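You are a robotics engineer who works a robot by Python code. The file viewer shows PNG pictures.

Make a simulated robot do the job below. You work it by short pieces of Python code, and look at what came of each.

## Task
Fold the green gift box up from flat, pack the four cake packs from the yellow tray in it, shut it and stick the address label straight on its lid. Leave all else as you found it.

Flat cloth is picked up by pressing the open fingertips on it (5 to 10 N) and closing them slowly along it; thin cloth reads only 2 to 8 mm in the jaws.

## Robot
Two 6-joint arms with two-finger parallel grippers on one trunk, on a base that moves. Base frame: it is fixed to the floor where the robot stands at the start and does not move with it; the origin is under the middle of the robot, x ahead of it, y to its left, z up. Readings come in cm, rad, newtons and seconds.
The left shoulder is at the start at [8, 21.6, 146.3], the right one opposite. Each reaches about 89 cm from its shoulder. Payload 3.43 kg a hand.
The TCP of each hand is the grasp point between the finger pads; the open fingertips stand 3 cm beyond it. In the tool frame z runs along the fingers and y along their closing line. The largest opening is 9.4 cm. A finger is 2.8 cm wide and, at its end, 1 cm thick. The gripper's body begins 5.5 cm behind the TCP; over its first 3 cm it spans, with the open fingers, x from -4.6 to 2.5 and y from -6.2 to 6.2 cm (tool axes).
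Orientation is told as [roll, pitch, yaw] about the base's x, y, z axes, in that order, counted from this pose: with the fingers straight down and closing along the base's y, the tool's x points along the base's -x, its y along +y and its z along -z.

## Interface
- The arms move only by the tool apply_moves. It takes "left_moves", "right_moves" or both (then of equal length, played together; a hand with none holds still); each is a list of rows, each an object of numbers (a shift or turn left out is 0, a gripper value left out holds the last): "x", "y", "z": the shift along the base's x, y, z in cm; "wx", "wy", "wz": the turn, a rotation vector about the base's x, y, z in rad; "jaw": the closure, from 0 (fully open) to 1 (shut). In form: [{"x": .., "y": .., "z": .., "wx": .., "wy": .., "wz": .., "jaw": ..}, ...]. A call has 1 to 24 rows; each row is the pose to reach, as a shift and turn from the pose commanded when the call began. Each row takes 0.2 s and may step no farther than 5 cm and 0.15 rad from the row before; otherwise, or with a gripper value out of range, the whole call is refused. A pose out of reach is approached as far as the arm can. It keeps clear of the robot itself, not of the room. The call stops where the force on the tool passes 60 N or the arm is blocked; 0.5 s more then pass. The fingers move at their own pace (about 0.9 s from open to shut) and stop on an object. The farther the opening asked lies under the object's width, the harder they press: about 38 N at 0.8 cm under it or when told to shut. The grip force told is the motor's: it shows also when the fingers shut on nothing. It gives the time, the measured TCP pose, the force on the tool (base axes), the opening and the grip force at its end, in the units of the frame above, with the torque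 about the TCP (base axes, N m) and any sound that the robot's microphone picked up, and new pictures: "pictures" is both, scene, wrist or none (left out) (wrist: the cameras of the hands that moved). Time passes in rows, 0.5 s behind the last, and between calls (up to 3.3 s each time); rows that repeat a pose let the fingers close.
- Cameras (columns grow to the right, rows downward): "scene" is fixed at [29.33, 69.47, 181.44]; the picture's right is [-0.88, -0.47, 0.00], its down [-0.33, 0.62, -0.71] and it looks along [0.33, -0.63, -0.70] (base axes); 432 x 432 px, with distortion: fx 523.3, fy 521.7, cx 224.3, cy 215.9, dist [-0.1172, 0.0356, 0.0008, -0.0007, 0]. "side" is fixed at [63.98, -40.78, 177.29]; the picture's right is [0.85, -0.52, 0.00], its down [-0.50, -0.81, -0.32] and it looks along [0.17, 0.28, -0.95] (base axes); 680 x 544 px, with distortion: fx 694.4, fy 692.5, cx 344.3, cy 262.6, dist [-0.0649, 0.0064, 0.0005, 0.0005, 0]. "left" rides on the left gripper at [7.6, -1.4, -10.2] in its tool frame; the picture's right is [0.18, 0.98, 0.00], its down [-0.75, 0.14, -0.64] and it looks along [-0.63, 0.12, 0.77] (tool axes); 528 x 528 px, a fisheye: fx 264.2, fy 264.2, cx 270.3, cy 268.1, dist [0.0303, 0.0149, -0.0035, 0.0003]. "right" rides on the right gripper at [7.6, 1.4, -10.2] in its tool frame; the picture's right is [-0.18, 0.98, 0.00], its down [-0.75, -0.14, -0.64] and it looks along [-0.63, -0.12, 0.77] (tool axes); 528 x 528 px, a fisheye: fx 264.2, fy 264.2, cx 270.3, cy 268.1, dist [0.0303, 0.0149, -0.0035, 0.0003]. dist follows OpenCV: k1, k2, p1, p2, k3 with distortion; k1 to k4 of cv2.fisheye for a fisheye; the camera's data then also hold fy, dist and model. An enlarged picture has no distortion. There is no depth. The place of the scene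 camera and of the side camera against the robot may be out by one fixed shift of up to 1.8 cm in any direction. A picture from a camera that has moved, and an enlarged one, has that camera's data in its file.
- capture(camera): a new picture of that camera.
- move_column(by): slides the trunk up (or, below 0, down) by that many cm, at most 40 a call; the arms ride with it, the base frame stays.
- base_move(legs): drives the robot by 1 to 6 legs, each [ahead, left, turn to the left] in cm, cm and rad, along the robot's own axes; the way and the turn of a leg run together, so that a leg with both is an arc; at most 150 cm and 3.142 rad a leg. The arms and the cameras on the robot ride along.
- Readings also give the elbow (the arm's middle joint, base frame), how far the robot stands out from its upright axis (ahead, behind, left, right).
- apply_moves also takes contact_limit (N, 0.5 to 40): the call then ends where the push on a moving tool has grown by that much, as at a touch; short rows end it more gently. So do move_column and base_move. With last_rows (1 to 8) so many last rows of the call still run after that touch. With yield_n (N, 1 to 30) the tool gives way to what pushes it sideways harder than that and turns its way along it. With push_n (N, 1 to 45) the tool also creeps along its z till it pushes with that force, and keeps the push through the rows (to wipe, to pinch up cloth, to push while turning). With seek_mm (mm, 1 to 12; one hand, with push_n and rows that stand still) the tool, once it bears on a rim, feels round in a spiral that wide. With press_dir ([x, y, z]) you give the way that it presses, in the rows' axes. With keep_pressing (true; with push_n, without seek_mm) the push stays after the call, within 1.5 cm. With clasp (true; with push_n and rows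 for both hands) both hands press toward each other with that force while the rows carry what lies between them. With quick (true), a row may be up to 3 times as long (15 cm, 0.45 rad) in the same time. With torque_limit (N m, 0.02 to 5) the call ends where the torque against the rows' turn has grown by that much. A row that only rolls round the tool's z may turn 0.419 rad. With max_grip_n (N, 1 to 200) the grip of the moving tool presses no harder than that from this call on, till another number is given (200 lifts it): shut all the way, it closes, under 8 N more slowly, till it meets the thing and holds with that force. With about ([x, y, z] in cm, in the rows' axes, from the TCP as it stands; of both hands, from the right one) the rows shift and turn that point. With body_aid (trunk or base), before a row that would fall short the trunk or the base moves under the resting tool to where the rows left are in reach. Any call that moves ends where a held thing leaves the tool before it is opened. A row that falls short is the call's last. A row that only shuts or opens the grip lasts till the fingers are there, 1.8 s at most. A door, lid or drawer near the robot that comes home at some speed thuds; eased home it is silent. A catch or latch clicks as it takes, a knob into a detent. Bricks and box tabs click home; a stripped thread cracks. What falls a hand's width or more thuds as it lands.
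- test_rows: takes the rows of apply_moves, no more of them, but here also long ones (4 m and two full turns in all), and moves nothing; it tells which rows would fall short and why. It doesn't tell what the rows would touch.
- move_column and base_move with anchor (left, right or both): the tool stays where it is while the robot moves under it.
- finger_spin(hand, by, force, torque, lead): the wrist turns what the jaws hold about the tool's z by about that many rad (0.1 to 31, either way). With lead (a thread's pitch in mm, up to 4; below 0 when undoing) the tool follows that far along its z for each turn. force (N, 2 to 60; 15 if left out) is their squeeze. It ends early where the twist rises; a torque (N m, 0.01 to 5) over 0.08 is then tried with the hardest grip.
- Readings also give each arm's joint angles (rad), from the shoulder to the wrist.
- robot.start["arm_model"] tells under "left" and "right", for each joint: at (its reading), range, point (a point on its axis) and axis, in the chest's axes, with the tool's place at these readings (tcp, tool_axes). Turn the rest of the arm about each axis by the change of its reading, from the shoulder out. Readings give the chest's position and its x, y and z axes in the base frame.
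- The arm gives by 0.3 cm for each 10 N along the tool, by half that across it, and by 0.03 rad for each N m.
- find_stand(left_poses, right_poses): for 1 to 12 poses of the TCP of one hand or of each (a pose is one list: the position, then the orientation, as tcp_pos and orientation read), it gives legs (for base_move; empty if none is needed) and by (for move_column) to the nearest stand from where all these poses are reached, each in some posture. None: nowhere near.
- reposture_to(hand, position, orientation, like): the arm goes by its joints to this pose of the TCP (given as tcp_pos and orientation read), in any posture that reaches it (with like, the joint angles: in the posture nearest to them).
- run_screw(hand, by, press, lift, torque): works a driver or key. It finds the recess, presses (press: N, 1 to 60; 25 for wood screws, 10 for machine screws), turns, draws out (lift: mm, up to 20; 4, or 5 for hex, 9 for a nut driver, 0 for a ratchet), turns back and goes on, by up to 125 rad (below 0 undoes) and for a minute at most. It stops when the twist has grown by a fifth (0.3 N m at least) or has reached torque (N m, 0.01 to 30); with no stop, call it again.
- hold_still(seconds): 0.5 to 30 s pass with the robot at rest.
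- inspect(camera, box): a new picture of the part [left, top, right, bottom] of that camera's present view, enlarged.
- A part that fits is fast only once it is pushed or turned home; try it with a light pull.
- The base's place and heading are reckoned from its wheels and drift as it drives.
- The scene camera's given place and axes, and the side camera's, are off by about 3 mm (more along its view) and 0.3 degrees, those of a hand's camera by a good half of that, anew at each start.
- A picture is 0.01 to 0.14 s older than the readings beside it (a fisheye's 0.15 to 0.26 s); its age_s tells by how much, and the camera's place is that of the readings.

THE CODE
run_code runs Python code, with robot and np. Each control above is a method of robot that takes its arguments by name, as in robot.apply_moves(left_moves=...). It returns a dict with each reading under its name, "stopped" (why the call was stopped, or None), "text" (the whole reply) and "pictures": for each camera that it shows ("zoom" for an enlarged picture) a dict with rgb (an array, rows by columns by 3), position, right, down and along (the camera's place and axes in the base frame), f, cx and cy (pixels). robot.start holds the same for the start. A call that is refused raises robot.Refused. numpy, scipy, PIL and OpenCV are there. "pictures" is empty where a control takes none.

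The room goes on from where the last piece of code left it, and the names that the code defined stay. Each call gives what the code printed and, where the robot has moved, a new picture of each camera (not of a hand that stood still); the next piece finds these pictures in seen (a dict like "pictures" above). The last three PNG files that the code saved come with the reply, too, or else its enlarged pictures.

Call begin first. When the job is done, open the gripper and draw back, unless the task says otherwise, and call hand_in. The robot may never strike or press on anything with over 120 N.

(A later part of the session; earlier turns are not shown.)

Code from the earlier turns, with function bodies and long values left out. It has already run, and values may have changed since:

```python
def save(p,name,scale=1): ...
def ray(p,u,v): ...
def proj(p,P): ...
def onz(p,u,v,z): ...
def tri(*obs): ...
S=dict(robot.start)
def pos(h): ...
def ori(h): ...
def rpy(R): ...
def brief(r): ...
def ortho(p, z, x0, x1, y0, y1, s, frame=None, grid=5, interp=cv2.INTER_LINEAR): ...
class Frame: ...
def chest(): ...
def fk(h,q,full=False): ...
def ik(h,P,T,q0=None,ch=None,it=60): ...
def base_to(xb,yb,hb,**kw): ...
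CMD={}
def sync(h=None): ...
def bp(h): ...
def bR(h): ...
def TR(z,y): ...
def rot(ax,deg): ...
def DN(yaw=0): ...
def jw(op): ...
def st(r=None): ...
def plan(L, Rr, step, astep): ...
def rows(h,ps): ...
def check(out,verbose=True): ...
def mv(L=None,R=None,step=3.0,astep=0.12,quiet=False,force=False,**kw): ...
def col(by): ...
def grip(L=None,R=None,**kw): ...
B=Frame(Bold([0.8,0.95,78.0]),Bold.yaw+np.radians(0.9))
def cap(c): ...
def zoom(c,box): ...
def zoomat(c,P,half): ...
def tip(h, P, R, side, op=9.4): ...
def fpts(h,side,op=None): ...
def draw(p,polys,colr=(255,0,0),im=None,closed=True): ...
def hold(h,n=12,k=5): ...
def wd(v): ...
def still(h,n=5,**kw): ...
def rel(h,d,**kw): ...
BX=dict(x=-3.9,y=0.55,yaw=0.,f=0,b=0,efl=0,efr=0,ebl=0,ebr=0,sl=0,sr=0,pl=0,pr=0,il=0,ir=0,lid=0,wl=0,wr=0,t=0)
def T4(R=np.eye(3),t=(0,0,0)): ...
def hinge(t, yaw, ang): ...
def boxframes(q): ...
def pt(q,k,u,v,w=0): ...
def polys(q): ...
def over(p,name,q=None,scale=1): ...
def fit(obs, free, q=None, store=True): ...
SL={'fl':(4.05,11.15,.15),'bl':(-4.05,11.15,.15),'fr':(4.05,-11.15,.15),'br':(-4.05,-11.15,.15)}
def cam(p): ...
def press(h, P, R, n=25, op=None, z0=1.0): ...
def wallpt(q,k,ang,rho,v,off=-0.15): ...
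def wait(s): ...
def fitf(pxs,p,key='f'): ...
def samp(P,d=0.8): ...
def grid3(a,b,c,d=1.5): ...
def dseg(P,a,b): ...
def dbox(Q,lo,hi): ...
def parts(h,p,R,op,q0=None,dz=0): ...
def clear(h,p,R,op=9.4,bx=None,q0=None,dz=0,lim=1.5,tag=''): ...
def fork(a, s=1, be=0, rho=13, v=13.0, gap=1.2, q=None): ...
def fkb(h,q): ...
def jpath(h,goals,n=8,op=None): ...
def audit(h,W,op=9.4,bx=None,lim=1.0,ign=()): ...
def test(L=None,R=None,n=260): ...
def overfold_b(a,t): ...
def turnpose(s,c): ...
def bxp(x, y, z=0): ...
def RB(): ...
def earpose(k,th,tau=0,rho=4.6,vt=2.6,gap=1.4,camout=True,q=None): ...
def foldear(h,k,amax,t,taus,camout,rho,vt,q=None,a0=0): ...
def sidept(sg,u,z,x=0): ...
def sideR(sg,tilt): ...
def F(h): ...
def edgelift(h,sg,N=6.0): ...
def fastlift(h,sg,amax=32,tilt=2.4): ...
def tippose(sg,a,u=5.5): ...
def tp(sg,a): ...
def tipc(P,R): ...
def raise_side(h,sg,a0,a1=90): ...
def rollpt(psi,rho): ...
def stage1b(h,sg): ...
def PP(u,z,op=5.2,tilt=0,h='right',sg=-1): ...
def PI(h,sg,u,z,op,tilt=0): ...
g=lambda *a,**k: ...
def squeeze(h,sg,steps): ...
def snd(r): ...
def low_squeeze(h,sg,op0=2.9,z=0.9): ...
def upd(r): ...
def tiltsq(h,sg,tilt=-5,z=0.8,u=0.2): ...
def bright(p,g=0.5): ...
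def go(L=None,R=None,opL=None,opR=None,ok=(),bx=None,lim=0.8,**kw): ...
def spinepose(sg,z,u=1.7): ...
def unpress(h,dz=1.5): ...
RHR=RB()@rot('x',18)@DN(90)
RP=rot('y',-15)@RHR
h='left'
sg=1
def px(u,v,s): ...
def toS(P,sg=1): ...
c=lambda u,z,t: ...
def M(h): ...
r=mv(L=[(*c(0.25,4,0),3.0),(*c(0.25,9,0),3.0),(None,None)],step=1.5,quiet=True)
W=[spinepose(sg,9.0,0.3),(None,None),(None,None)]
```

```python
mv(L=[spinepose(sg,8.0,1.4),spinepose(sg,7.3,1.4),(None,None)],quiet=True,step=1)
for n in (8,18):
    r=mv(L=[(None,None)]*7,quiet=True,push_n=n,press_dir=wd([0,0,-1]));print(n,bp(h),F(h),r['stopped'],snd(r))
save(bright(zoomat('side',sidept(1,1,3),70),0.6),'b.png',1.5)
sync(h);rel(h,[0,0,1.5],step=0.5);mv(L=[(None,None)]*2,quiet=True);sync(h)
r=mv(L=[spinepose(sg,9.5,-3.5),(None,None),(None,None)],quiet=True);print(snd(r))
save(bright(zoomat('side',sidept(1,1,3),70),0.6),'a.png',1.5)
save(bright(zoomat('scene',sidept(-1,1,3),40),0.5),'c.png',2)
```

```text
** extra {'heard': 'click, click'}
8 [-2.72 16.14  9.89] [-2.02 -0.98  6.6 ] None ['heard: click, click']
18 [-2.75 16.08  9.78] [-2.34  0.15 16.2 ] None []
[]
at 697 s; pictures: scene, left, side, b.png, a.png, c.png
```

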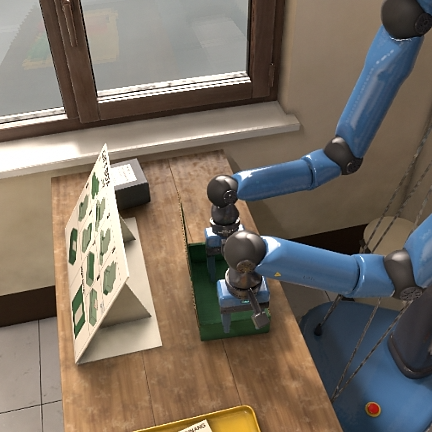

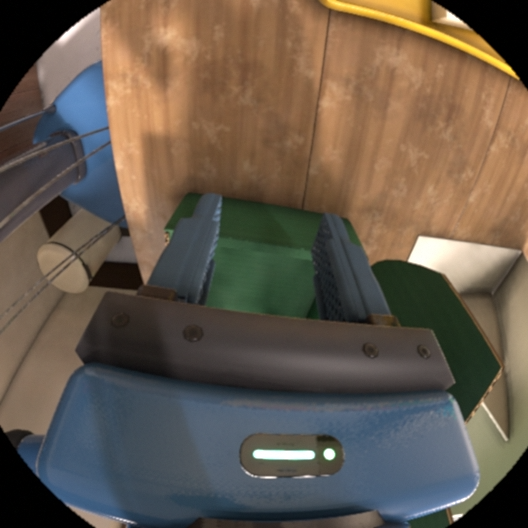

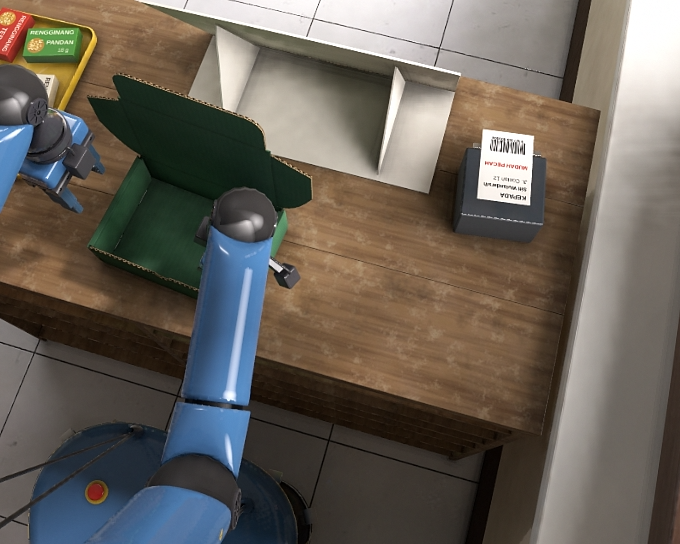

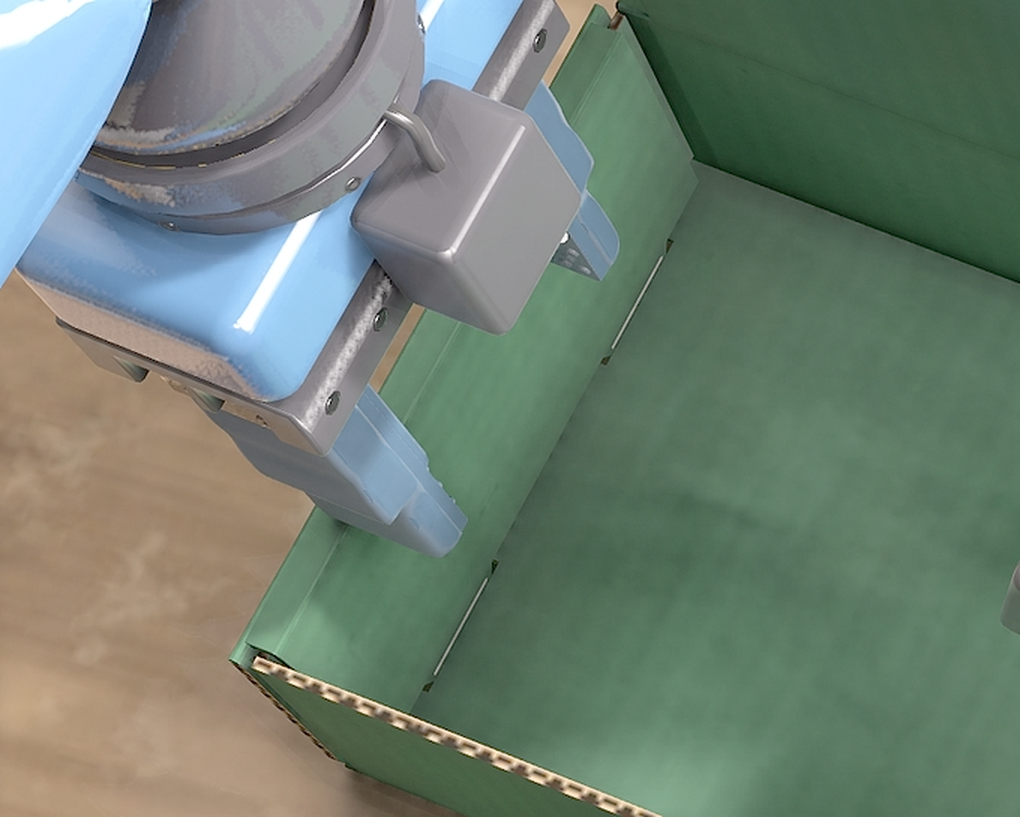

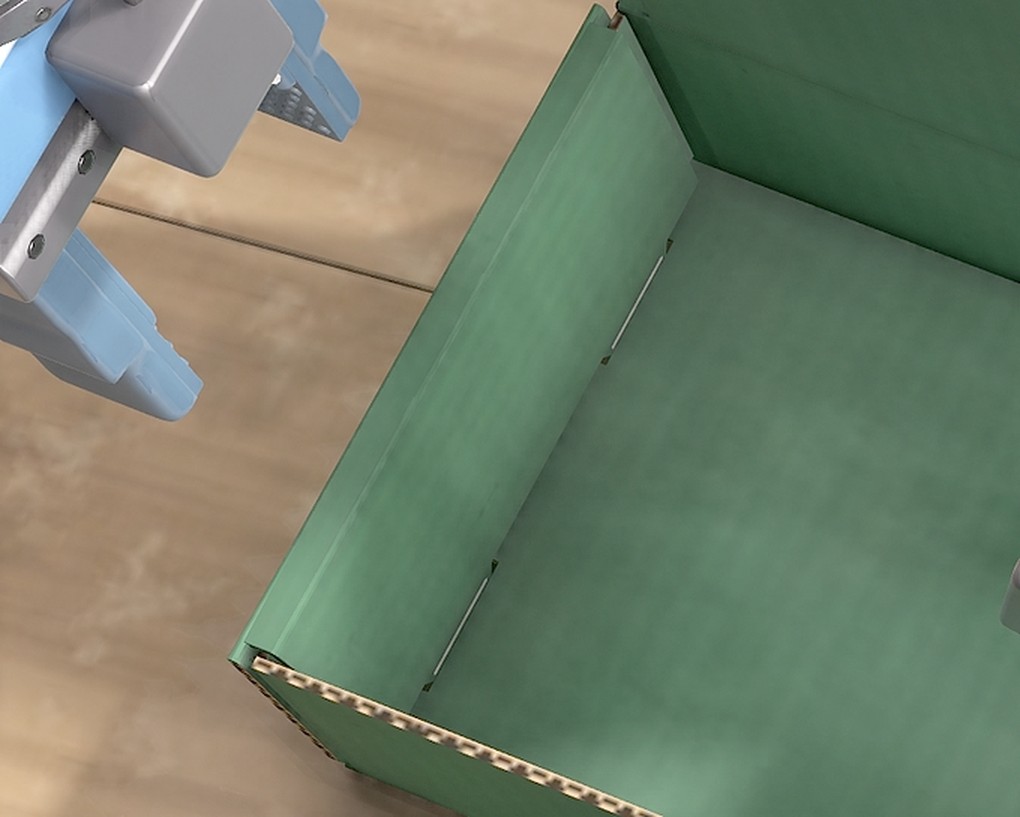

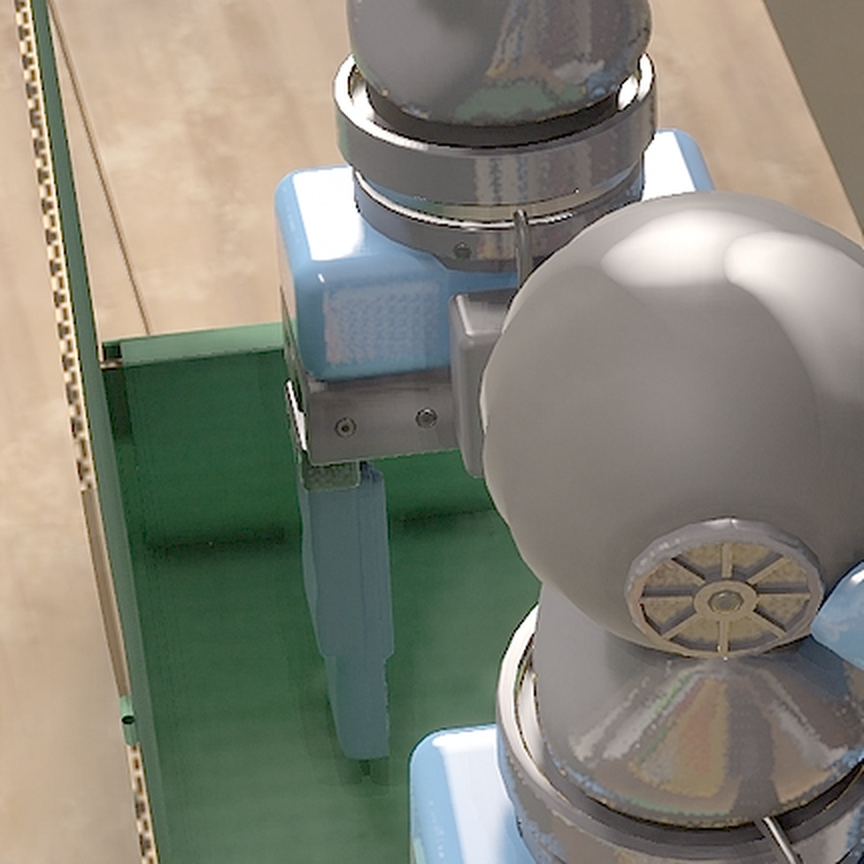

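```python
unpress('right',1.5)
p,R=CMD['right']
go(R=[(p+[0,-2.0,7],RHR,6.5),([-4,-6,13],rot('y',-8)@RHR,6.5),([-4,-16,13],RP,6.5)],quiet=True)
Rv=rot('y',-20)@DN(0)
go(L=[(np.array([-2,27,14.]),rot('y',-10)@DN(-45),9.4),(np.array([6,43,14.]),Rv,9.4),(None,None),(None,None),(None,None)],quiet=True);st()
pw1=cap('left');save(pw1,'c.png',1.5)
zs=zoomat('side',np.array([15,45,3.]),70);save(zs,'a.png',1.5)
save(bright(zoomat('scene',sidept(-1,1,3),40),0.5),'b.png',2)
```

```text
audit right {}
audit left {}
 l p=[ 5.92 42.73 13.8 ] z=[ 0.34 -0.   -0.94] y=[-0.  1. -0.] F=[-0.29  0.13 -1.1 ] M=[ 0.03  0.03 -0.01] op=9.37 g=0.0
 r p=[ -3.92 -15.82  13.17] z=[ 0.27  0.31 -0.91] y=[-0.96  0.09 -0.26] F=[-0.07  0.07 -0.6 ] M=[-0.01 -0.04  0.01] op=6.51 g=0.1
at 706 s; pictures: scene, right, left, side, c.png, a.png, b.png
```

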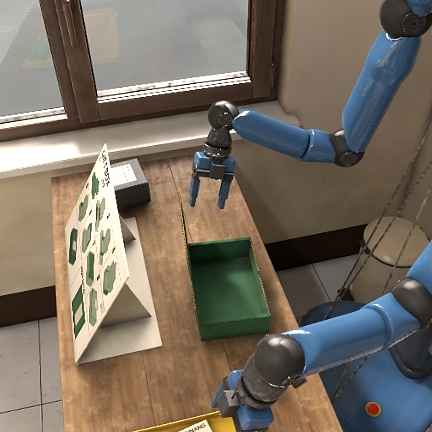

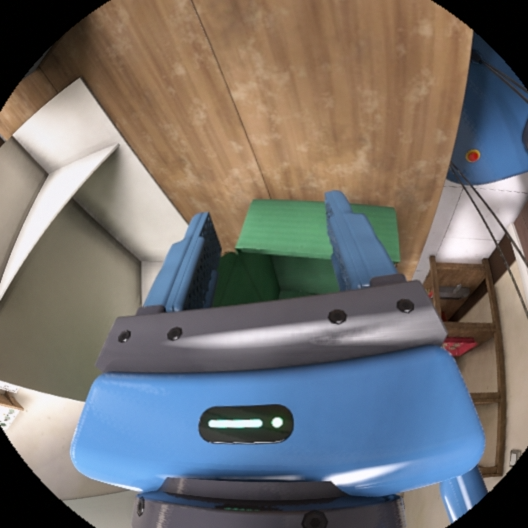

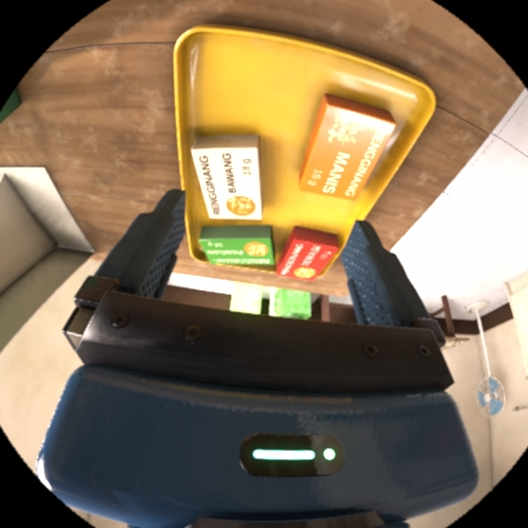

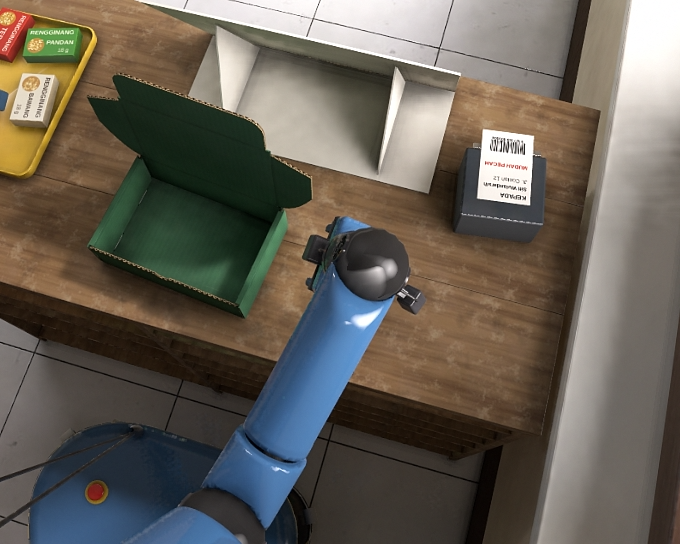

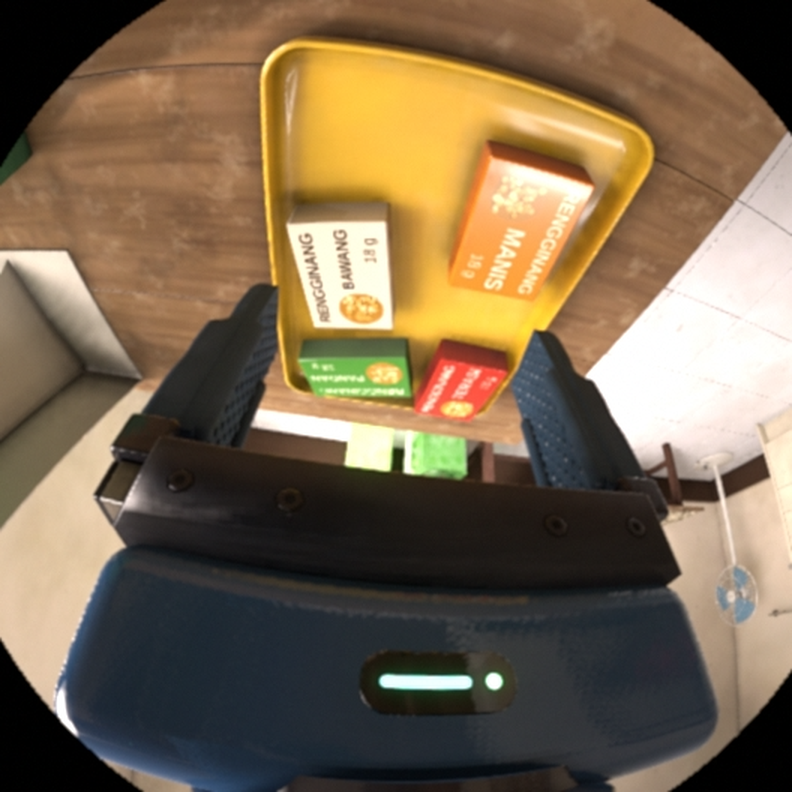

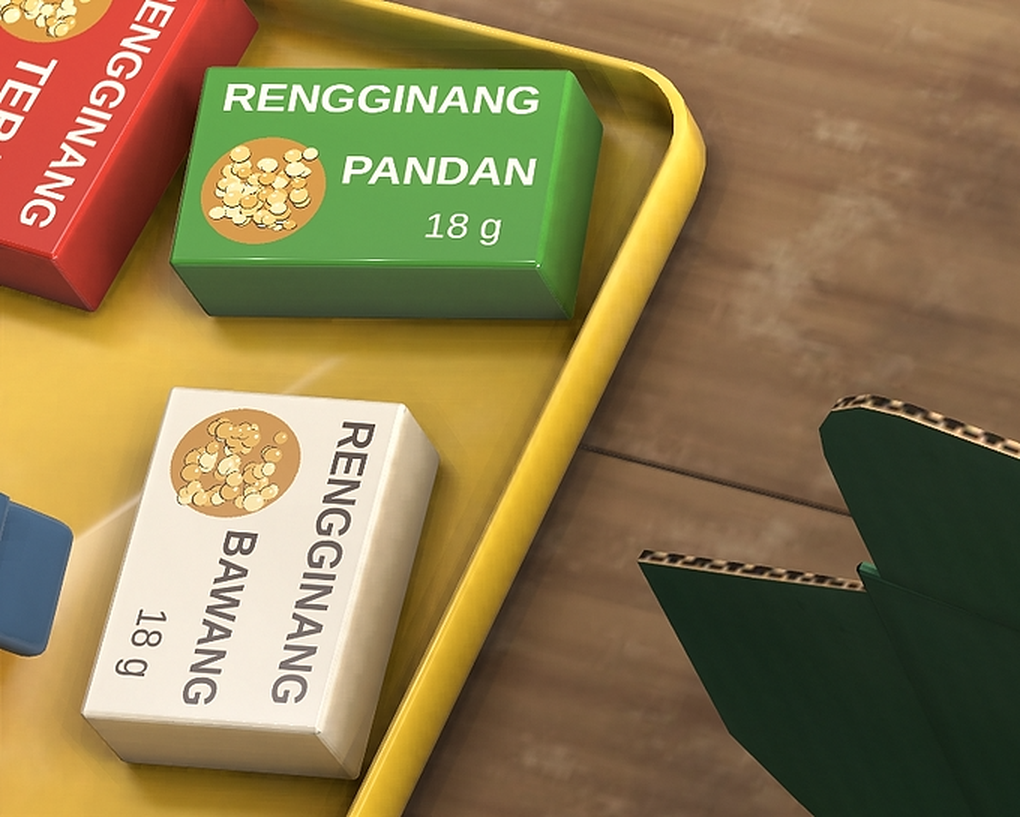

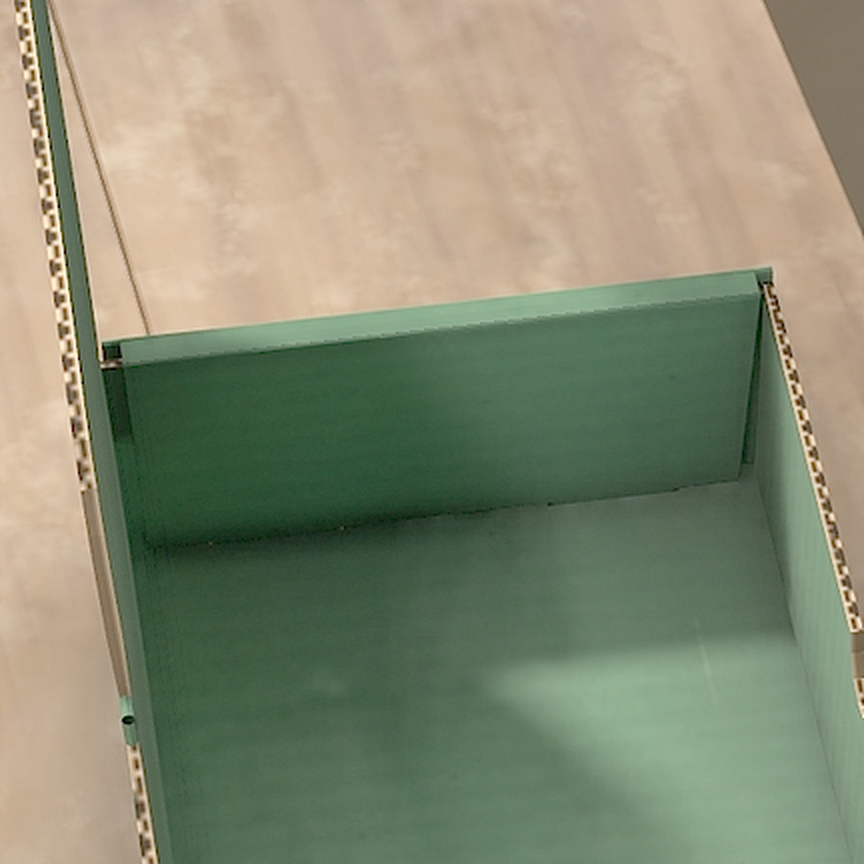

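```python
Ws=[(173,388),(407,403),(320,733),(82,714)];Ww=[(393,329),(315,327),(288,222),(387,221)]
C=[]
for a,b in zip(Ws,Ww):
    t=tri((zs,*px(*a,1.5)),(pw1,*px(*b,1.5)));print(t);C.append(t[0])
C=np.array(C);print([np.linalg.norm(C[i]-C[(i+1)%4]).round(2) for i in range(4)])
z1=zoom('left',[170,70,410,310]);save(z1,'a.png',1.7)
go(L=[(np.array([15,45,13.]),rot('y',-25)@DN(0),9.4),(None,None),(None,None),(None,None)],quiet=True);st()
pw2=cap('left');z2=zoom('left',[150,30,430,310]);save(z2,'b.png',1.7)
```

```text
(array([16.78, 42.94,  2.35]), [0.03, 0.03])
(array([17.74, 37.37,  2.52]), [0.02, 0.02])
(array([ 9.06, 35.75,  2.41]), [0.16, 0.16])
(array([ 8.16, 41.28,  2.22]), [0.13, 0.13])
[np.float64(5.65), np.float64(8.83), np.float64(5.61), np.float64(8.78)]
audit left {}
 l p=[14.97 44.88 12.92] z=[ 0.42 -0.   -0.91] y=[-0.    1.   -0.01] F=[-0.06 -0.5   0.1 ] M=[-0.01 -0.01 -0.01] op=9.37 g=0.0
 r p=[ -3.95 -15.82  13.18] z=[ 0.27  0.31 -0.91] y=[-0.96  0.09 -0.26] F=[-0.29  0.42 -0.1 ] M=[ 0.   -0.01 -0.02] op=6.51 g=0.1
at 708 s; pictures: scene, left, side, a.png, b.png
```

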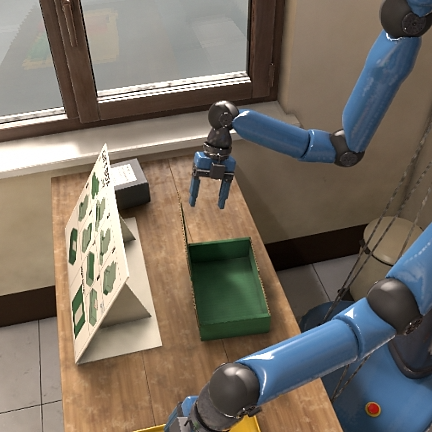

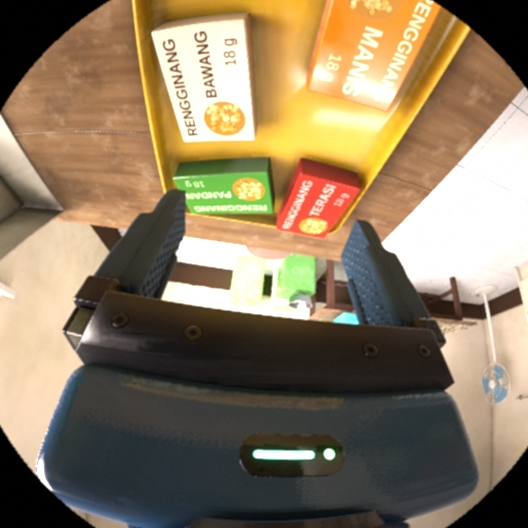

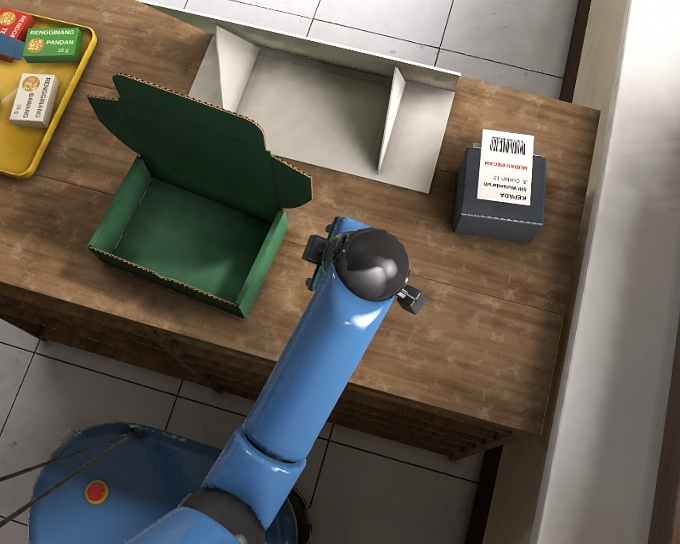

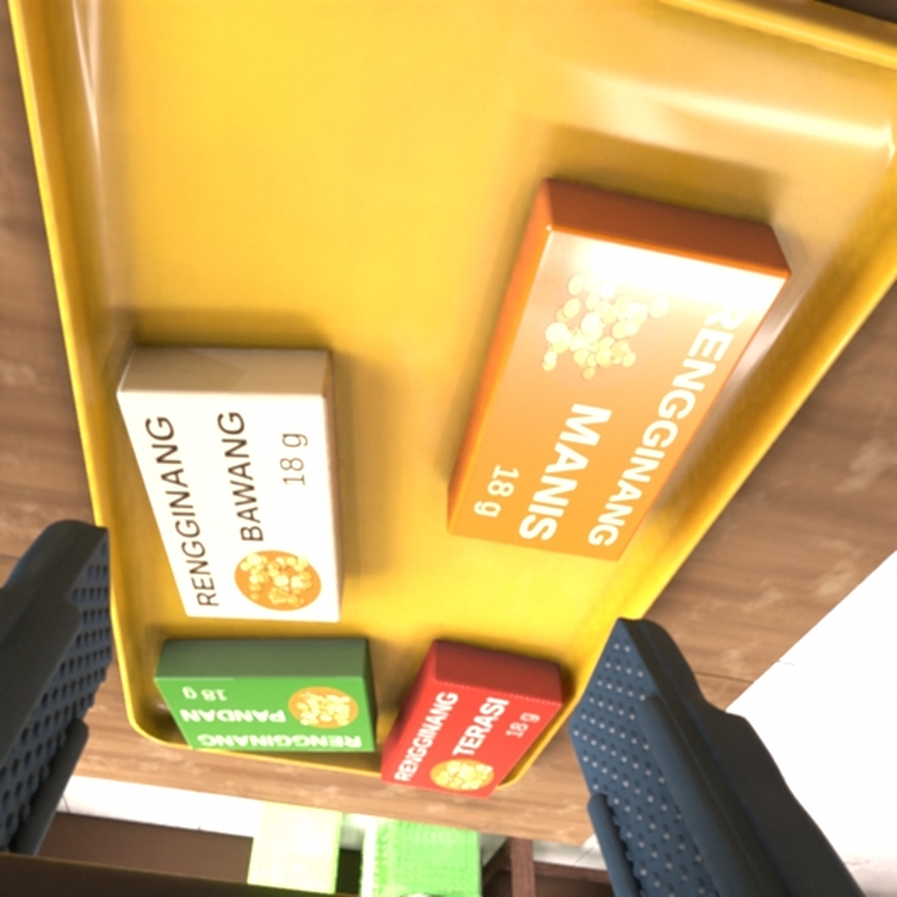

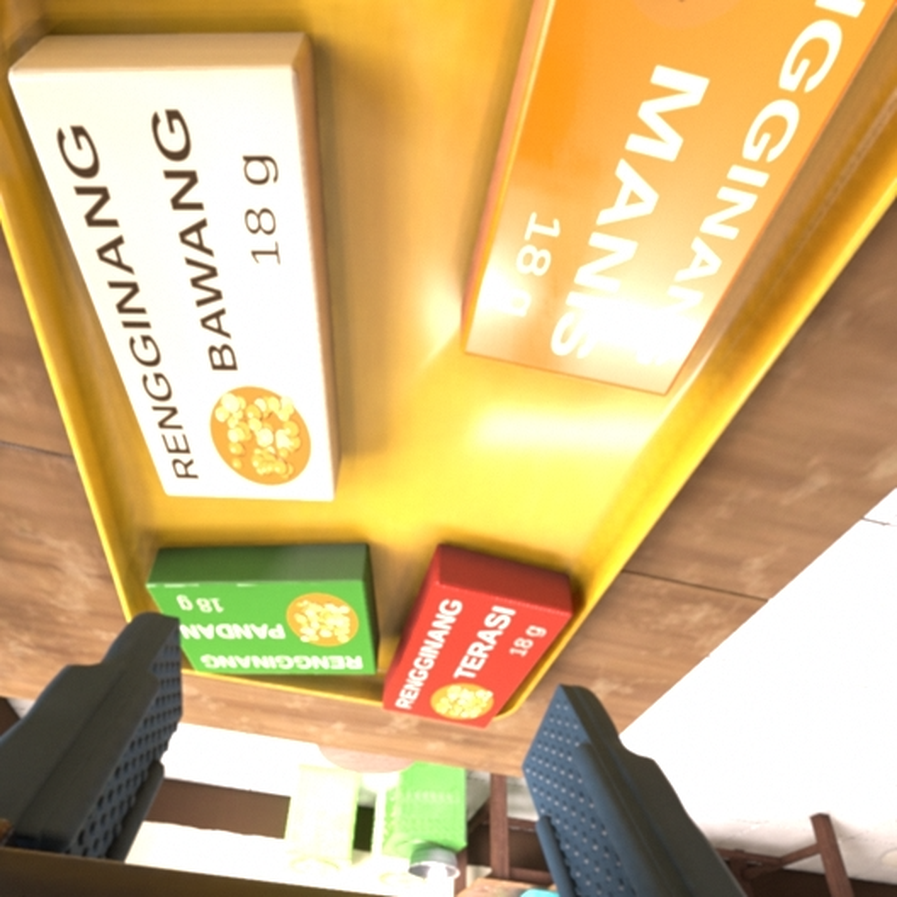

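```python
o1={'W':[(338,620),(187,614),(117,392),(326,394)],'O':[(549,227),(788,277),(617,560),(450,532)],'G':[(154,677),(370,676),(375,751),(190,748)],'R':[(428,677),(561,703),(487,796),(383,780)]}
o2={'W':[(332,500),(166,494),(8,73),(297,67)],'O':[None,None,(667,393),(466,350)],'G':[(146,584),(367,579),(375,674),(192,671)],'R':[(439,580),(571,613),(484,726),(385,707)]}
o3={'W':Ws,'G':[(541,264),(171,262),(206,68),(572,70)],'R':[(52,257),None,None,None],'O':[None]*4}
for k in o1:
    for i in range(4):
        ob=[(z1,*px(*o1[k][i],1.7))]
        if o2[k][i]:ob.append((z2,*px(*o2[k][i],1.7)))
        t2=tri(*ob)[0] if len(ob)>1 else None
        if o3[k][i]:ob.append((zs,*px(*o3[k][i],1.5)))
        print(k,i,t2,tri(*ob) if len(ob)>2 else None)
# bottom corners of white and green in the side view
for a,b in [((407,403),(440,462)),((320,733),(357,779)),((541,264),(573,318))]:
    T=onz(zs,*px(*a,1.5),2.5)
    for z in(0,0.2,0.4):print(T,onz(zs,*px(*b,1.5),z))
```

```text
W 0 [16.42 42.89  2.64] (array([16.72, 42.89,  2.36]), [0.03, 0.06, 0.03])
W 1 [17.47 37.41  2.68] (array([17.7 , 37.36,  2.5 ]), [0.02, 0.07, 0.07])
W 2 [ 8.74 35.83  2.82] (array([ 8.97, 35.72,  2.57]), [0.02, 0.15, 0.17])
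W 3 [ 7.66 41.27  2.7 ] (array([ 7.94, 41.23,  2.38]), [0.05, 0.21, 0.26])
O 0 None None
O 1 None None
O 2 [11.12 51.08  2.89] None
O 3 [11.34 45.72  2.77] None
G 0 [21.97 35.92  2.59] (array([22.1 , 35.89,  2.5 ]), [0.02, 0.03, 0.04])
G 1 [19.37 44.59  2.71] (array([20.09, 44.66,  2.06]), [0.1, 0.07, 0.04])
G 2 [25.07 45.91  2.65] (array([25.17, 45.89,  2.52]), [0.08, 0.05, 0.12])
G 3 [26.58 37.37  3.13] (array([27.27, 37.23,  2.69]), [0.09, 0.09, 0.01])
R 0 [18.8  47.05  2.69] (array([19.28, 47.16,  2.28]), [0.17, 0.18, 0.05])
R 1 [19.03 52.57  2.76] None
R 2 [28.22 52.43  2.39] None
R 3 [27.61 46.86  2.68] None
[17.77 37.4   2.5 ] [17.78 37.65  0.  ]
[17.77 37.4   2.5 ] [17.68 37.52  0.2 ]
[17.77 37.4   2.5 ] [17.58 37.39  0.4 ]
[ 9.18 35.78  2.5 ] [ 9.38 36.08  0.  ]
[ 9.18 35.78  2.5 ] [ 9.29 35.95  0.2 ]
[ 9.18 35.78  2.5 ] [ 9.21 35.83  0.4 ]
[22.14 35.91  2.5 ] [22.36 36.19  0.  ]
[22.14 35.91  2.5 ] [22.24 36.06  0.2 ]
[22.14 35.91  2.5 ] [22.13 35.94  0.4 ]
at 708 s; pictures: none, as the robot has not moved
```

```python
print({k:v for k,v in S.items() if k not in('text','pictures') and not k.startswith(('left_j','right_j'))})
def rectfit(ob,L=8.8,Wd=5.5,z=2.65):
    C=np.array([np.mean([onz(p,*x,z) for p,x in o],0) for o in ob]);c=C.mean(0)
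    e=[C[(i+1)%4]-C[i] for i in range(4)];ln=[np.linalg.norm(x) for x in e]
    i=0 if ln[0]+ln[2]>ln[1]+ln[3] else 1
    d=e[i]-e[i+2];return c,(np.degrees(np.arctan2(d[1],d[0]))+90)%180-90,np.round(ln,2)
PK={}
for k in o1:
    ob=[[(z1,px(*o1[k][i],1.7))]+([(z2,px(*o2[k][i],1.7))] if o2[k][i] else []) for i in range(4)]
    PK[k]=rectfit(ob);print(k,PK[k])
c_,C_=chest();print(B.inv(c_))
```

```text
{'stopped': None, 'time_s': 707.7, 'left_tcp_pos': [49.79, 44.34, 90.92], 'left_orientation': [-0.007, -0.432, 0.763], 'left_contact_force': [0.3, -0.4, 0.1], 'left_moment': [0.0, -0.01, -0.01], 'left_opening': 9.37, 'left_grip_force': 0.0, 'left_elbow': [26.91, 10.82, 107.3], 'right_tcp_pos': [77.75, -12.77, 91.18], 'right_orientation': [-0.276, -0.329, 2.329], 'right_contact_force': [-0.5, 0.1, -0.1], 'right_moment': [0.01, -0.01, -0.02], 'right_opening': 6.51, 'right_grip_force': 0.1, 'right_elbow': [51.26, -35.79, 100.9], 'trunk travel left (down, up)': [-69.6, 14.4], 'robot x, y, heading': [24.01, -29.0, 0.74], 'stands out': [71.1, 38.2, 42.7, 37.8], 'chest position': [24.34, -29.14, 136.52], 'chest axes': [[0.7347, 0.6784, 0.0001], [-0.6784, 0.7347, 0.0], [-0.0001, -0.0001, 1.0]], 'arm_model': {'left': {'at': [-0.02985, 0.28885, 0.0, 1.69175, 0.0, -1.9806, 0.02985], 'range': [[-1.8675, 1.8675], [-1.15192, 2.16421], [0.0, 0.0], [0.03491, 2.56563], [-2.86234, 2.86234], [-2.00713, 2.00713], [-3.00197, 3.00197]], 'point': [[7.96, 21.56, 10.21], [7.96, 21.56, 0.02], [11.06, 21.47, -10.4], [21.84, 21.15, -33.66], [32.63, 20.83, -33.0], [52.42, 20.24, -24.39], [52.42, 20.24, -31.39]], 'axis': [[-0.0003, 0.0, 1.0], [-0.0298, -0.9996, 0.0], [0.0, 0.0, 0.0], [-0.0298, -0.9996, 0.0], [-0.9167, 0.0273, -0.3987], [-0.0298, -0.9996, 0.0], [-0.0003, 0.0, 1.0]], 'slides': [False, False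, False, False, False, False, False], 'tcp': [52.43, 20.24, -44.89], 'tool_axes': [[-1.0, 0.0, -0.0003], [0.0, 1.0, 0.0], [0.0003, 0.0, -1.0]]}, 'right': {'at': [0.04032, 0.44419, 0.0, 1.4392, -0.00017, -1.88338, -0.04049], 'range': [[-1.8675, 1.8675], [-1.15192, 2.16421], [0.0, 0.0], [0.03491, 2.56563], [-2.86234, 2.86234], [-2.00713, 2.00713], [-3.00197, 3.00197]], 'point': [[7.96, -21.56, 10.21], [7.96, -21.56, 0.02], [12.63, -21.75, -9.79], [26.87, -22.32, -31.11], [37.67, -22.76, -31.5], [58.2, -23.59, -24.85], [58.2, -23.59, -31.85]], 'axis': [[0.0003, 0.0, -1.0], [-0.0403, -0.9992, 0.0], [0.0, 0.0, 0.0], [-0.0403, -0.9992, 0.0], [0.9507, -0.0384, 0.3078], [-0.0404, -0.9992, 0.0001], [0.0003, -0.0001, -1.0]], 'slides': [False, False, False, False, False, False, False], 'tcp': [58.21, -23.59, -45.35], 'tool_axes': [[-1.0, -0.0001, -0.0003], [-0.0001, 1.0, -0.0001], [0.0003, -0.0001, -1.0]]}}, 'left hand out of reach, approached as far as the arm can': "row 6 (row 6: the arm would meet the robot's body; short by 0.8 cm and 0.052 rad)", "left joints allow a turn about the tool's z of": [2.618, -3.142], "right joints allow a turn about the tool's z of": [4.538, -1.222], 'stopped in row 11 (left hand)': "the force on the tool changed by as much as was asked; the commanded pose now lies on the row's line, as far along as the tool got", 'stopped in row 5 (right hand)': "the force on the tool changed by as much as was asked; the commanded pose now lies on the row's line, as far along as the tool got", 'left_mean force': [0.61, 0.28, -0.1], 'right_mean force': [-0.07, 0.01, -0.11], 'stopped in row 6 (right hand)': "the force on the tool changed by as much as was asked; the commanded pose now lies on the row's line, as far along as the tool got", 'stopped in row 5 (left hand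)': "the force on the tool changed by as much as was asked; the commanded pose now lies on the row's line, as far along as the tool got", 'left_still pressing with': 26, 'right hand out of reach, approached as far as the arm can': 'row 8 (row 8: joint 5 at its end (1 is at the shoulder); short by 0.9 cm and 0.0 rad)', 'right_still pressing with': 26, 'stopped in row 4 (right hand)': 'the held thing left the tool; the commanded pose is now the measured one', 'heard': 'click, click', 'stopped in row 3 (left hand)': 'the held thing left the tool; the commanded pose is now the measured one', 'stopped in row 4 (left hand)': 'the held thing left the tool; the commanded pose is now the measured one'}
W (array([12.61, 39.33,  2.65]), np.float64(10.581871650399023), array([5.59, 8.82, 5.62, 8.88]))
O (array([ 7.05, 48.32,  2.65]), np.float64(2.0395629787320217), array([5.49, 8.61, 5.46, 8.61]))
G (array([23.43, 40.92,  2.65]), np.float64(-74.78747905473494), array([9.01, 5.79, 8.98, 5.59]))
R (array([23.36, 49.71,  2.65]), np.float64(-1.7896305648395412), array([5.58, 8.66, 5.42, 8.81]))
[-54.     8.98  58.52]
at 708 s; pictures: none, as the robot has not moved
```

```python
c_,C_=chest()
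def reach(h,p,R,dz=0,dx=0,q0=None):
    q,e,pts=ik(h,B(np.array(p,float)),B.R@R,q0,(c_+[0,0,dz]+B.R@[dx,0,0],C_),it=200);return round(e,1),q[[0,1,3,4,5,6]],B.inv(pts[3])
for k,(cc,a,_) in PK.items():
    yaw=a if k!='G' else a
    for dx,dz in[(0,0),(0,-10),(0,-20),(8,-10),(10,-15),(12,-10)]:
        out=[]
        for lean in(0,15,30):
            R=DN(yaw)@rot('y',lean) if False else rot(DN(yaw)[:,1],-lean)@DN(yaw)
            out.append(reach('left',[cc[0],cc[1],3.8],R,dz,dx)[0])
        print(k,dx,dz,out)
```

```text
W 0 0 [np.float64(0.0), np.float64(0.0), np.float64(0.0)]
W 0 -10 [np.float64(0.0), np.float64(0.0), np.float64(0.0)]
W 0 -20 [np.float64(0.0), np.float64(0.0), np.float64(0.0)]
W 8 -10 [np.float64(0.0), np.float64(0.0), np.float64(0.0)]
W 10 -15 [np.float64(1.9), np.float64(0.0), np.float64(0.0)]
W 12 -10 [np.float64(0.0), np.float64(0.0), np.float64(0.0)]
O 0 0 [np.float64(0.0), np.float64(0.0), np.float64(0.0)]
O 0 -10 [np.float64(0.0), np.float64(0.0), np.float64(0.0)]
O 0 -20 [np.float64(1.6), np.float64(0.0), np.float64(0.0)]
O 8 -10 [np.float64(0.0), np.float64(0.0), np.float64(0.0)]
O 10 -15 [np.float64(3.5), np.float64(0.0), np.float64(0.0)]
O 12 -10 [np.float64(0.0), np.float64(0.0), np.float64(0.0)]
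G 0 0 [np.float64(9.3), np.float64(9.0), np.float64(10.5)]
G 0 -10 [np.float64(5.2), np.float64(5.7), np.float64(6.4)]
G 0 -20 [np.float64(3.3), np.float64(3.2), np.float64(3.9)]
G 8 -10 [np.float64(0.0), np.float64(0.0), np.float64(0.0)]
G 10 -15 [np.float64(0.0), np.float64(0.0), np.float64(0.0)]
G 12 -10 [np.float64(0.0), np.float64(0.0), np.float64(0.0)]
R 0 0 [np.float64(11.0), np.float64(7.1), np.float64(4.2)]
R 0 -10 [np.float64(7.4), np.float64(3.0), np.float64(0.0)]
R 0 -20 [np.float64(4.9), np.float64(0.0), np.float64(0.0)]
R 8 -10 [np.float64(0.1), np.float64(0.0), np.float64(0.0)]
R 10 -15 [np.float64(0.0), np.float64(0.0), np.float64(0.0)]
R 12 -10 [np.float64(0.0), np.float64(0.0), np.float64(0.0)]
at 708 s; pictures: none, as the robot has not moved
```

```python
za=zoomat('side',np.array([18,-36,8.]),70);save(za,'a.png',1.5)
zb=zoomat('scene',np.array([18,-36,8.]),36);save(zb,'b.png',2)
save(bright(cap('side'),0.5),'c.png',1.5)
```

```text
at 708 s; pictures: a.png, b.png, c.png
```

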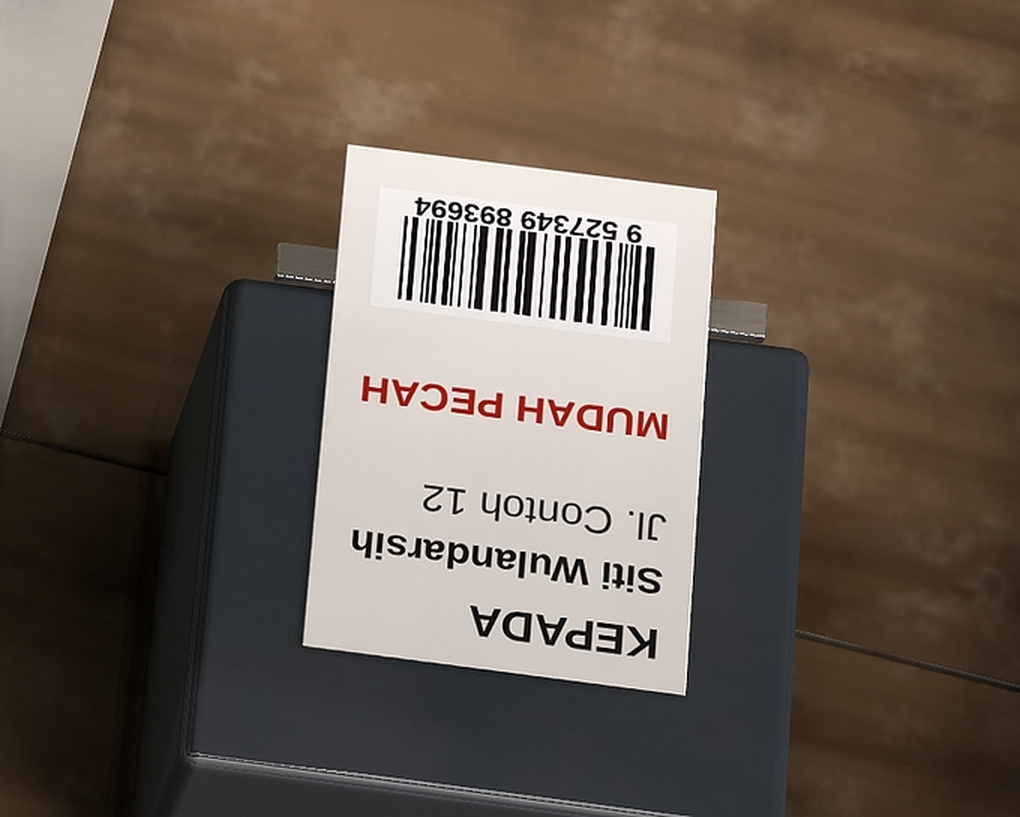

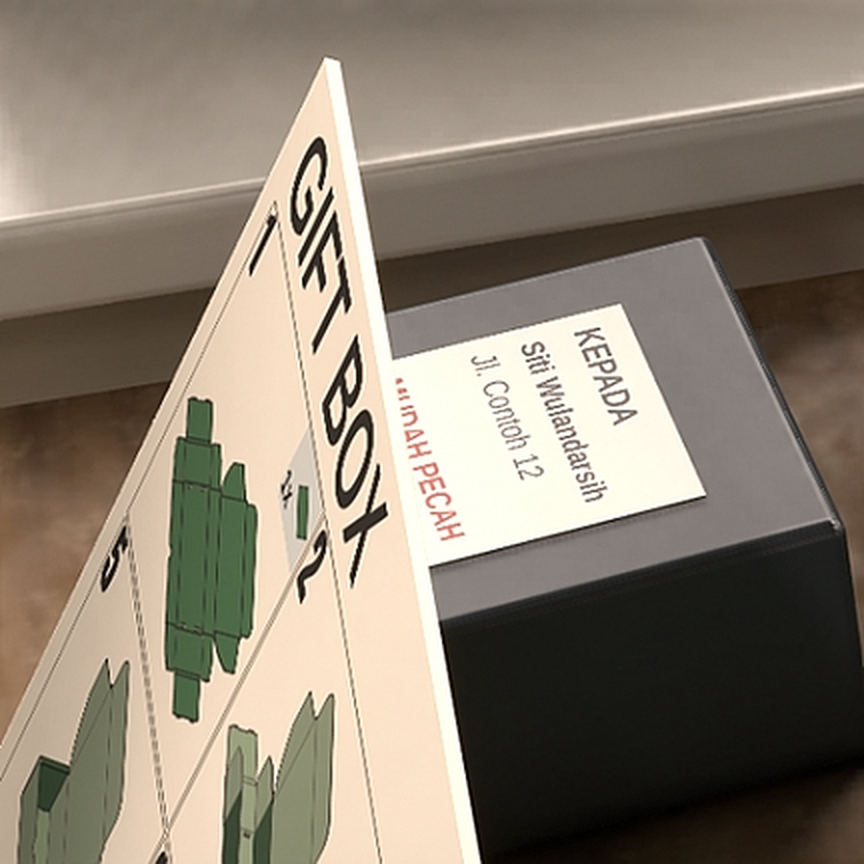

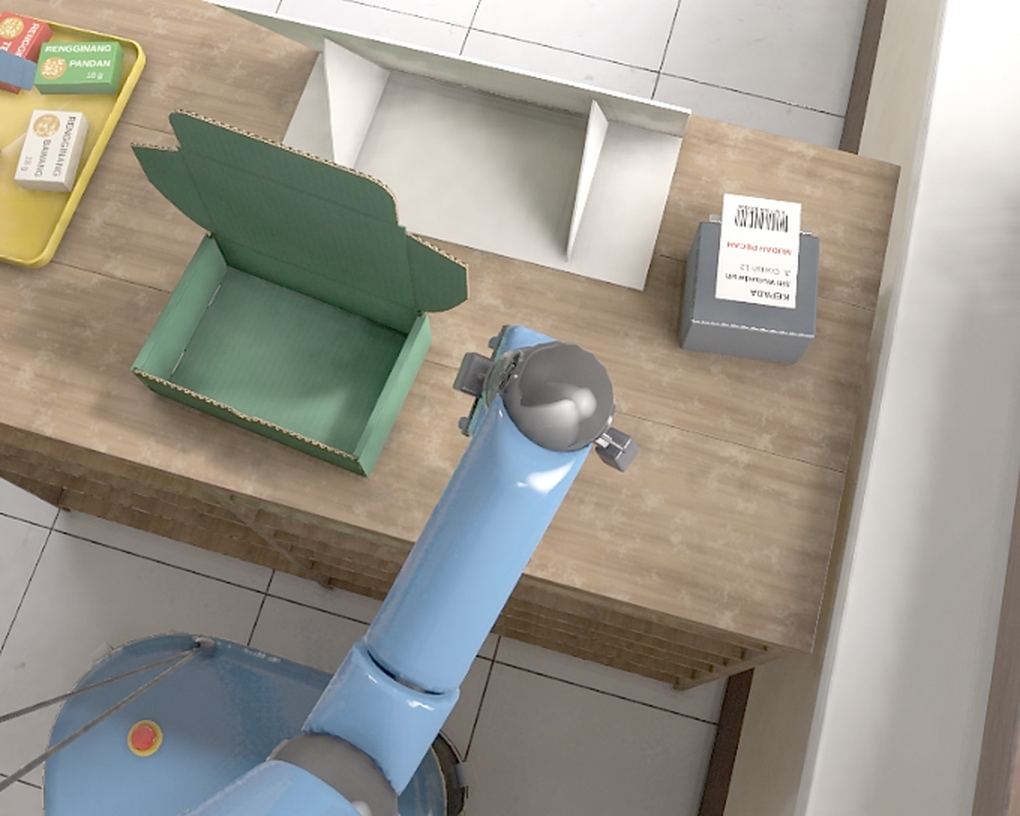

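```python
ps=cap('side')
for nm,uv,zz in[('foot1',(330,587),[-78]),('foot2',(68,512),[-78]),('foot3',(678,690),[-78]),('base front',(215,637),[-78,-60,-50,-40]),('wheel',(455,745),[-78,-65]),('baseR',(400,712),[-60,-50])]:
    print(nm,[onz(ps,*px(*uv,1.5),z) for z in zz])
print(robot.start['stands out'] if 'stands out' in robot.start else None)
print(robot.start['text'][:1500])
```

```text
foot1 [array([-15.95,  11.46, -78.  ])]
foot2 [array([-16.36,  59.86, -78.  ])]
foot3 [array([-16.48, -48.85, -78.  ])]
base front [array([-29.2 ,  27.31, -78.  ]), array([-29.51,  21.88, -60.  ]), array([-29.68,  18.86, -50.  ]), array([-29.85,  15.84, -40.  ])]
wheel [array([-34.62, -16.18, -78.  ]), array([-34.44, -16.9 , -65.  ])]
baseR [array([-32.14,  -8.11, -60.  ]), array([-32.14,  -9.23, -50.  ])]
[62.9, 33.2, 30.4, 30.5]
time_s: 0.0
left_tcp_pos: [52.44, 20.13, 101.32]
left_orientation: [0.0, 0.0, 0.001]
left_contact_force: [0.7, -0.4, -0.2]
left_moment: [0.0, 0.0, -0.03]
left_opening: 9.4
left_grip_force: 0.1
left_joint angles: [-0.03, 0.288, 0.0, 1.691, 0.0, -1.981, 0.03]
left_elbow: [22.07, 21.53, 112.83]
right_tcp_pos: [58.27, -23.58, 100.88]
right_orientation: [0.0, -0.002, 0.0]
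right_contact_force: [-0.7, 0.0, 0.9]
right_moment: [0.03, -0.02, -0.04]
right_opening: 9.4
right_grip_force: 0.0
right_joint angles: [0.04, 0.445, 0.0, 1.44, 0.0, -1.883, -0.04]
right_elbow: [26.91, -22.41, 115.32]
trunk travel left (down, up): [-79.5, 4.5]
robot x, y, heading: [0.14, -0.12, -0.002]
stands out: [62.9, 33.2, 30.4, 30.5]
chest position: [0.15, 0.08, 146.3]
chest axes: [[1.0, 0.0, -0.0003], [0.0, 1.0, 0.0], [0.0003, 0.0, 1.0]]
at 708 s; pictures: none, as the robot has not moved
```

```python
print({k:np.round(v,2).tolist() for k,v in SL.items()} if isinstance(SL,dict) else SL)
for dx,dz in[(8,-5),(8,-10),(8,-14)]:
    print('--',dx,dz)
    for k,(cc,a,_) in PK.items():
        for z in(3.8,12):
            print(k,z,[reach('left',[cc[0],cc[1],z],rot(DN(a)[:,1],-l)@DN(a),dz,dx)[0] for l in(0,10,20)],end=' | ')
        print()
    for x,y in[(2,4.5),(2,-4.5),(-2.7,4.5),(-2.7,-4.5)]:
        print((x,y),[reach('left',bxp(x,y,z),RB()@DN(-90),dz,dx)[0] for z in(4,8,12)])
```

```text
{'fl': [4.05, 11.15, 0.15], 'bl': [-4.05, 11.15, 0.15], 'fr': [4.05, -11.15, 0.15], 'br': [-4.05, -11.15, 0.15]}
-- 8 -5
W 3.8 [np.float64(0.0), np.float64(0.0), np.float64(0.0)] | W 12 [np.float64(0.0), np.float64(0.0), np.float64(0.0)] | 
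O 3.8 [np.float64(0.0), np.float64(0.0), np.float64(0.0)] | O 12 [np.float64(0.6), np.float64(0.0), np.float64(0.0)] | 
G 3.8 [np.float64(0.2), np.float64(0.1), np.float64(0.6)] | G 12 [np.float64(0.0), np.float64(0.0), np.float64(0.0)] | 
R 3.8 [np.float64(2.3), np.float64(0.0), np.float64(0.0)] | R 12 [np.float64(0.0), np.float64(0.0), np.float64(0.0)] | 
(2, 4.5) [np.float64(0.0), np.float64(0.0), np.float64(3.6)]
(2, -4.5) [np.float64(0.0), np.float64(0.0), np.float64(1.6)]
(-2.7, 4.5) [np.float64(0.0), np.float64(0.6), np.float64(5.3)]
(-2.7, -4.5) [np.float64(0.0), np.float64(0.0), np.float64(3.5)]
-- 8 -10
W 3.8 [np.float64(0.0), np.float64(0.0), np.float64(0.0)] | W 12 [np.float64(3.7), np.float64(0.0), np.float64(0.0)] | 
O 3.8 [np.float64(0.0), np.float64(0.0), np.float64(0.0)] | O 12 [np.float64(5.8), np.float64(1.2), np.float64(0.0)] | 
G 3.8 [np.float64(0.0), np.float64(0.0), np.float64(0.0)] | G 12 [np.float64(0.0), np.float64(0.0), np.float64(0.0)] | 
R 3.8 [np.float64(0.1), np.float64(0.0), np.float64(0.0)] | R 12 [np.float64(0.0), np.float64(0.0), np.float64(0.0)] | 
(2, 4.5) [np.float64(0.3), np.float64(4.8), np.float64(9.6)]
(2, -4.5) [np.float64(0.0), np.float64(2.6), np.float64(6.9)]
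(-2.7, 4.5) [np.float64(1.7), np.float64(6.5), np.float64(11.9)]
(-2.7, -4.5) [np.float64(0.2), np.float64(4.6), np.float64(9.3)]
-- 8 -14
W 3.8 [np.float64(0.0), np.float64(0.0), np.float64(0.0)] | W 12 [np.float64(7.7), np.float64(3.2), np.float64(0.0)] | 
O 3.8 [np.float64(1.4), np.float64(0.0), np.float64(0.0)] | O 12 [np.float64(10.1), np.float64(5.4), np.float64(0.0)] | 
G 3.8 [np.float64(0.0), np.float64(0.0), np.float64(0.0)] | G 12 [np.float64(0.0), np.float64(0.0), np.float64(0.0)] | 
R 3.8 [np.float64(0.0), np.float64(0.0), np.float64(0.0)] | R 12 [np.float64(0.0), np.float64(0.0), np.float64(0.0)] | 
(2, 4.5) [np.float64(4.8), np.float64(9.6), np.float64(14.8)]
(2, -4.5) [np.float64(2.6), np.float64(6.9), np.float64(11.5)]
(-2.7, 4.5) [np.float64(6.5), np.float64(11.9), np.float64(18.1)]
(-2.7, -4.5) [np.float64(4.6), np.float64(9.3), np.float64(14.5)]
at 708 s; pictures: none, as the robot has not moved
```

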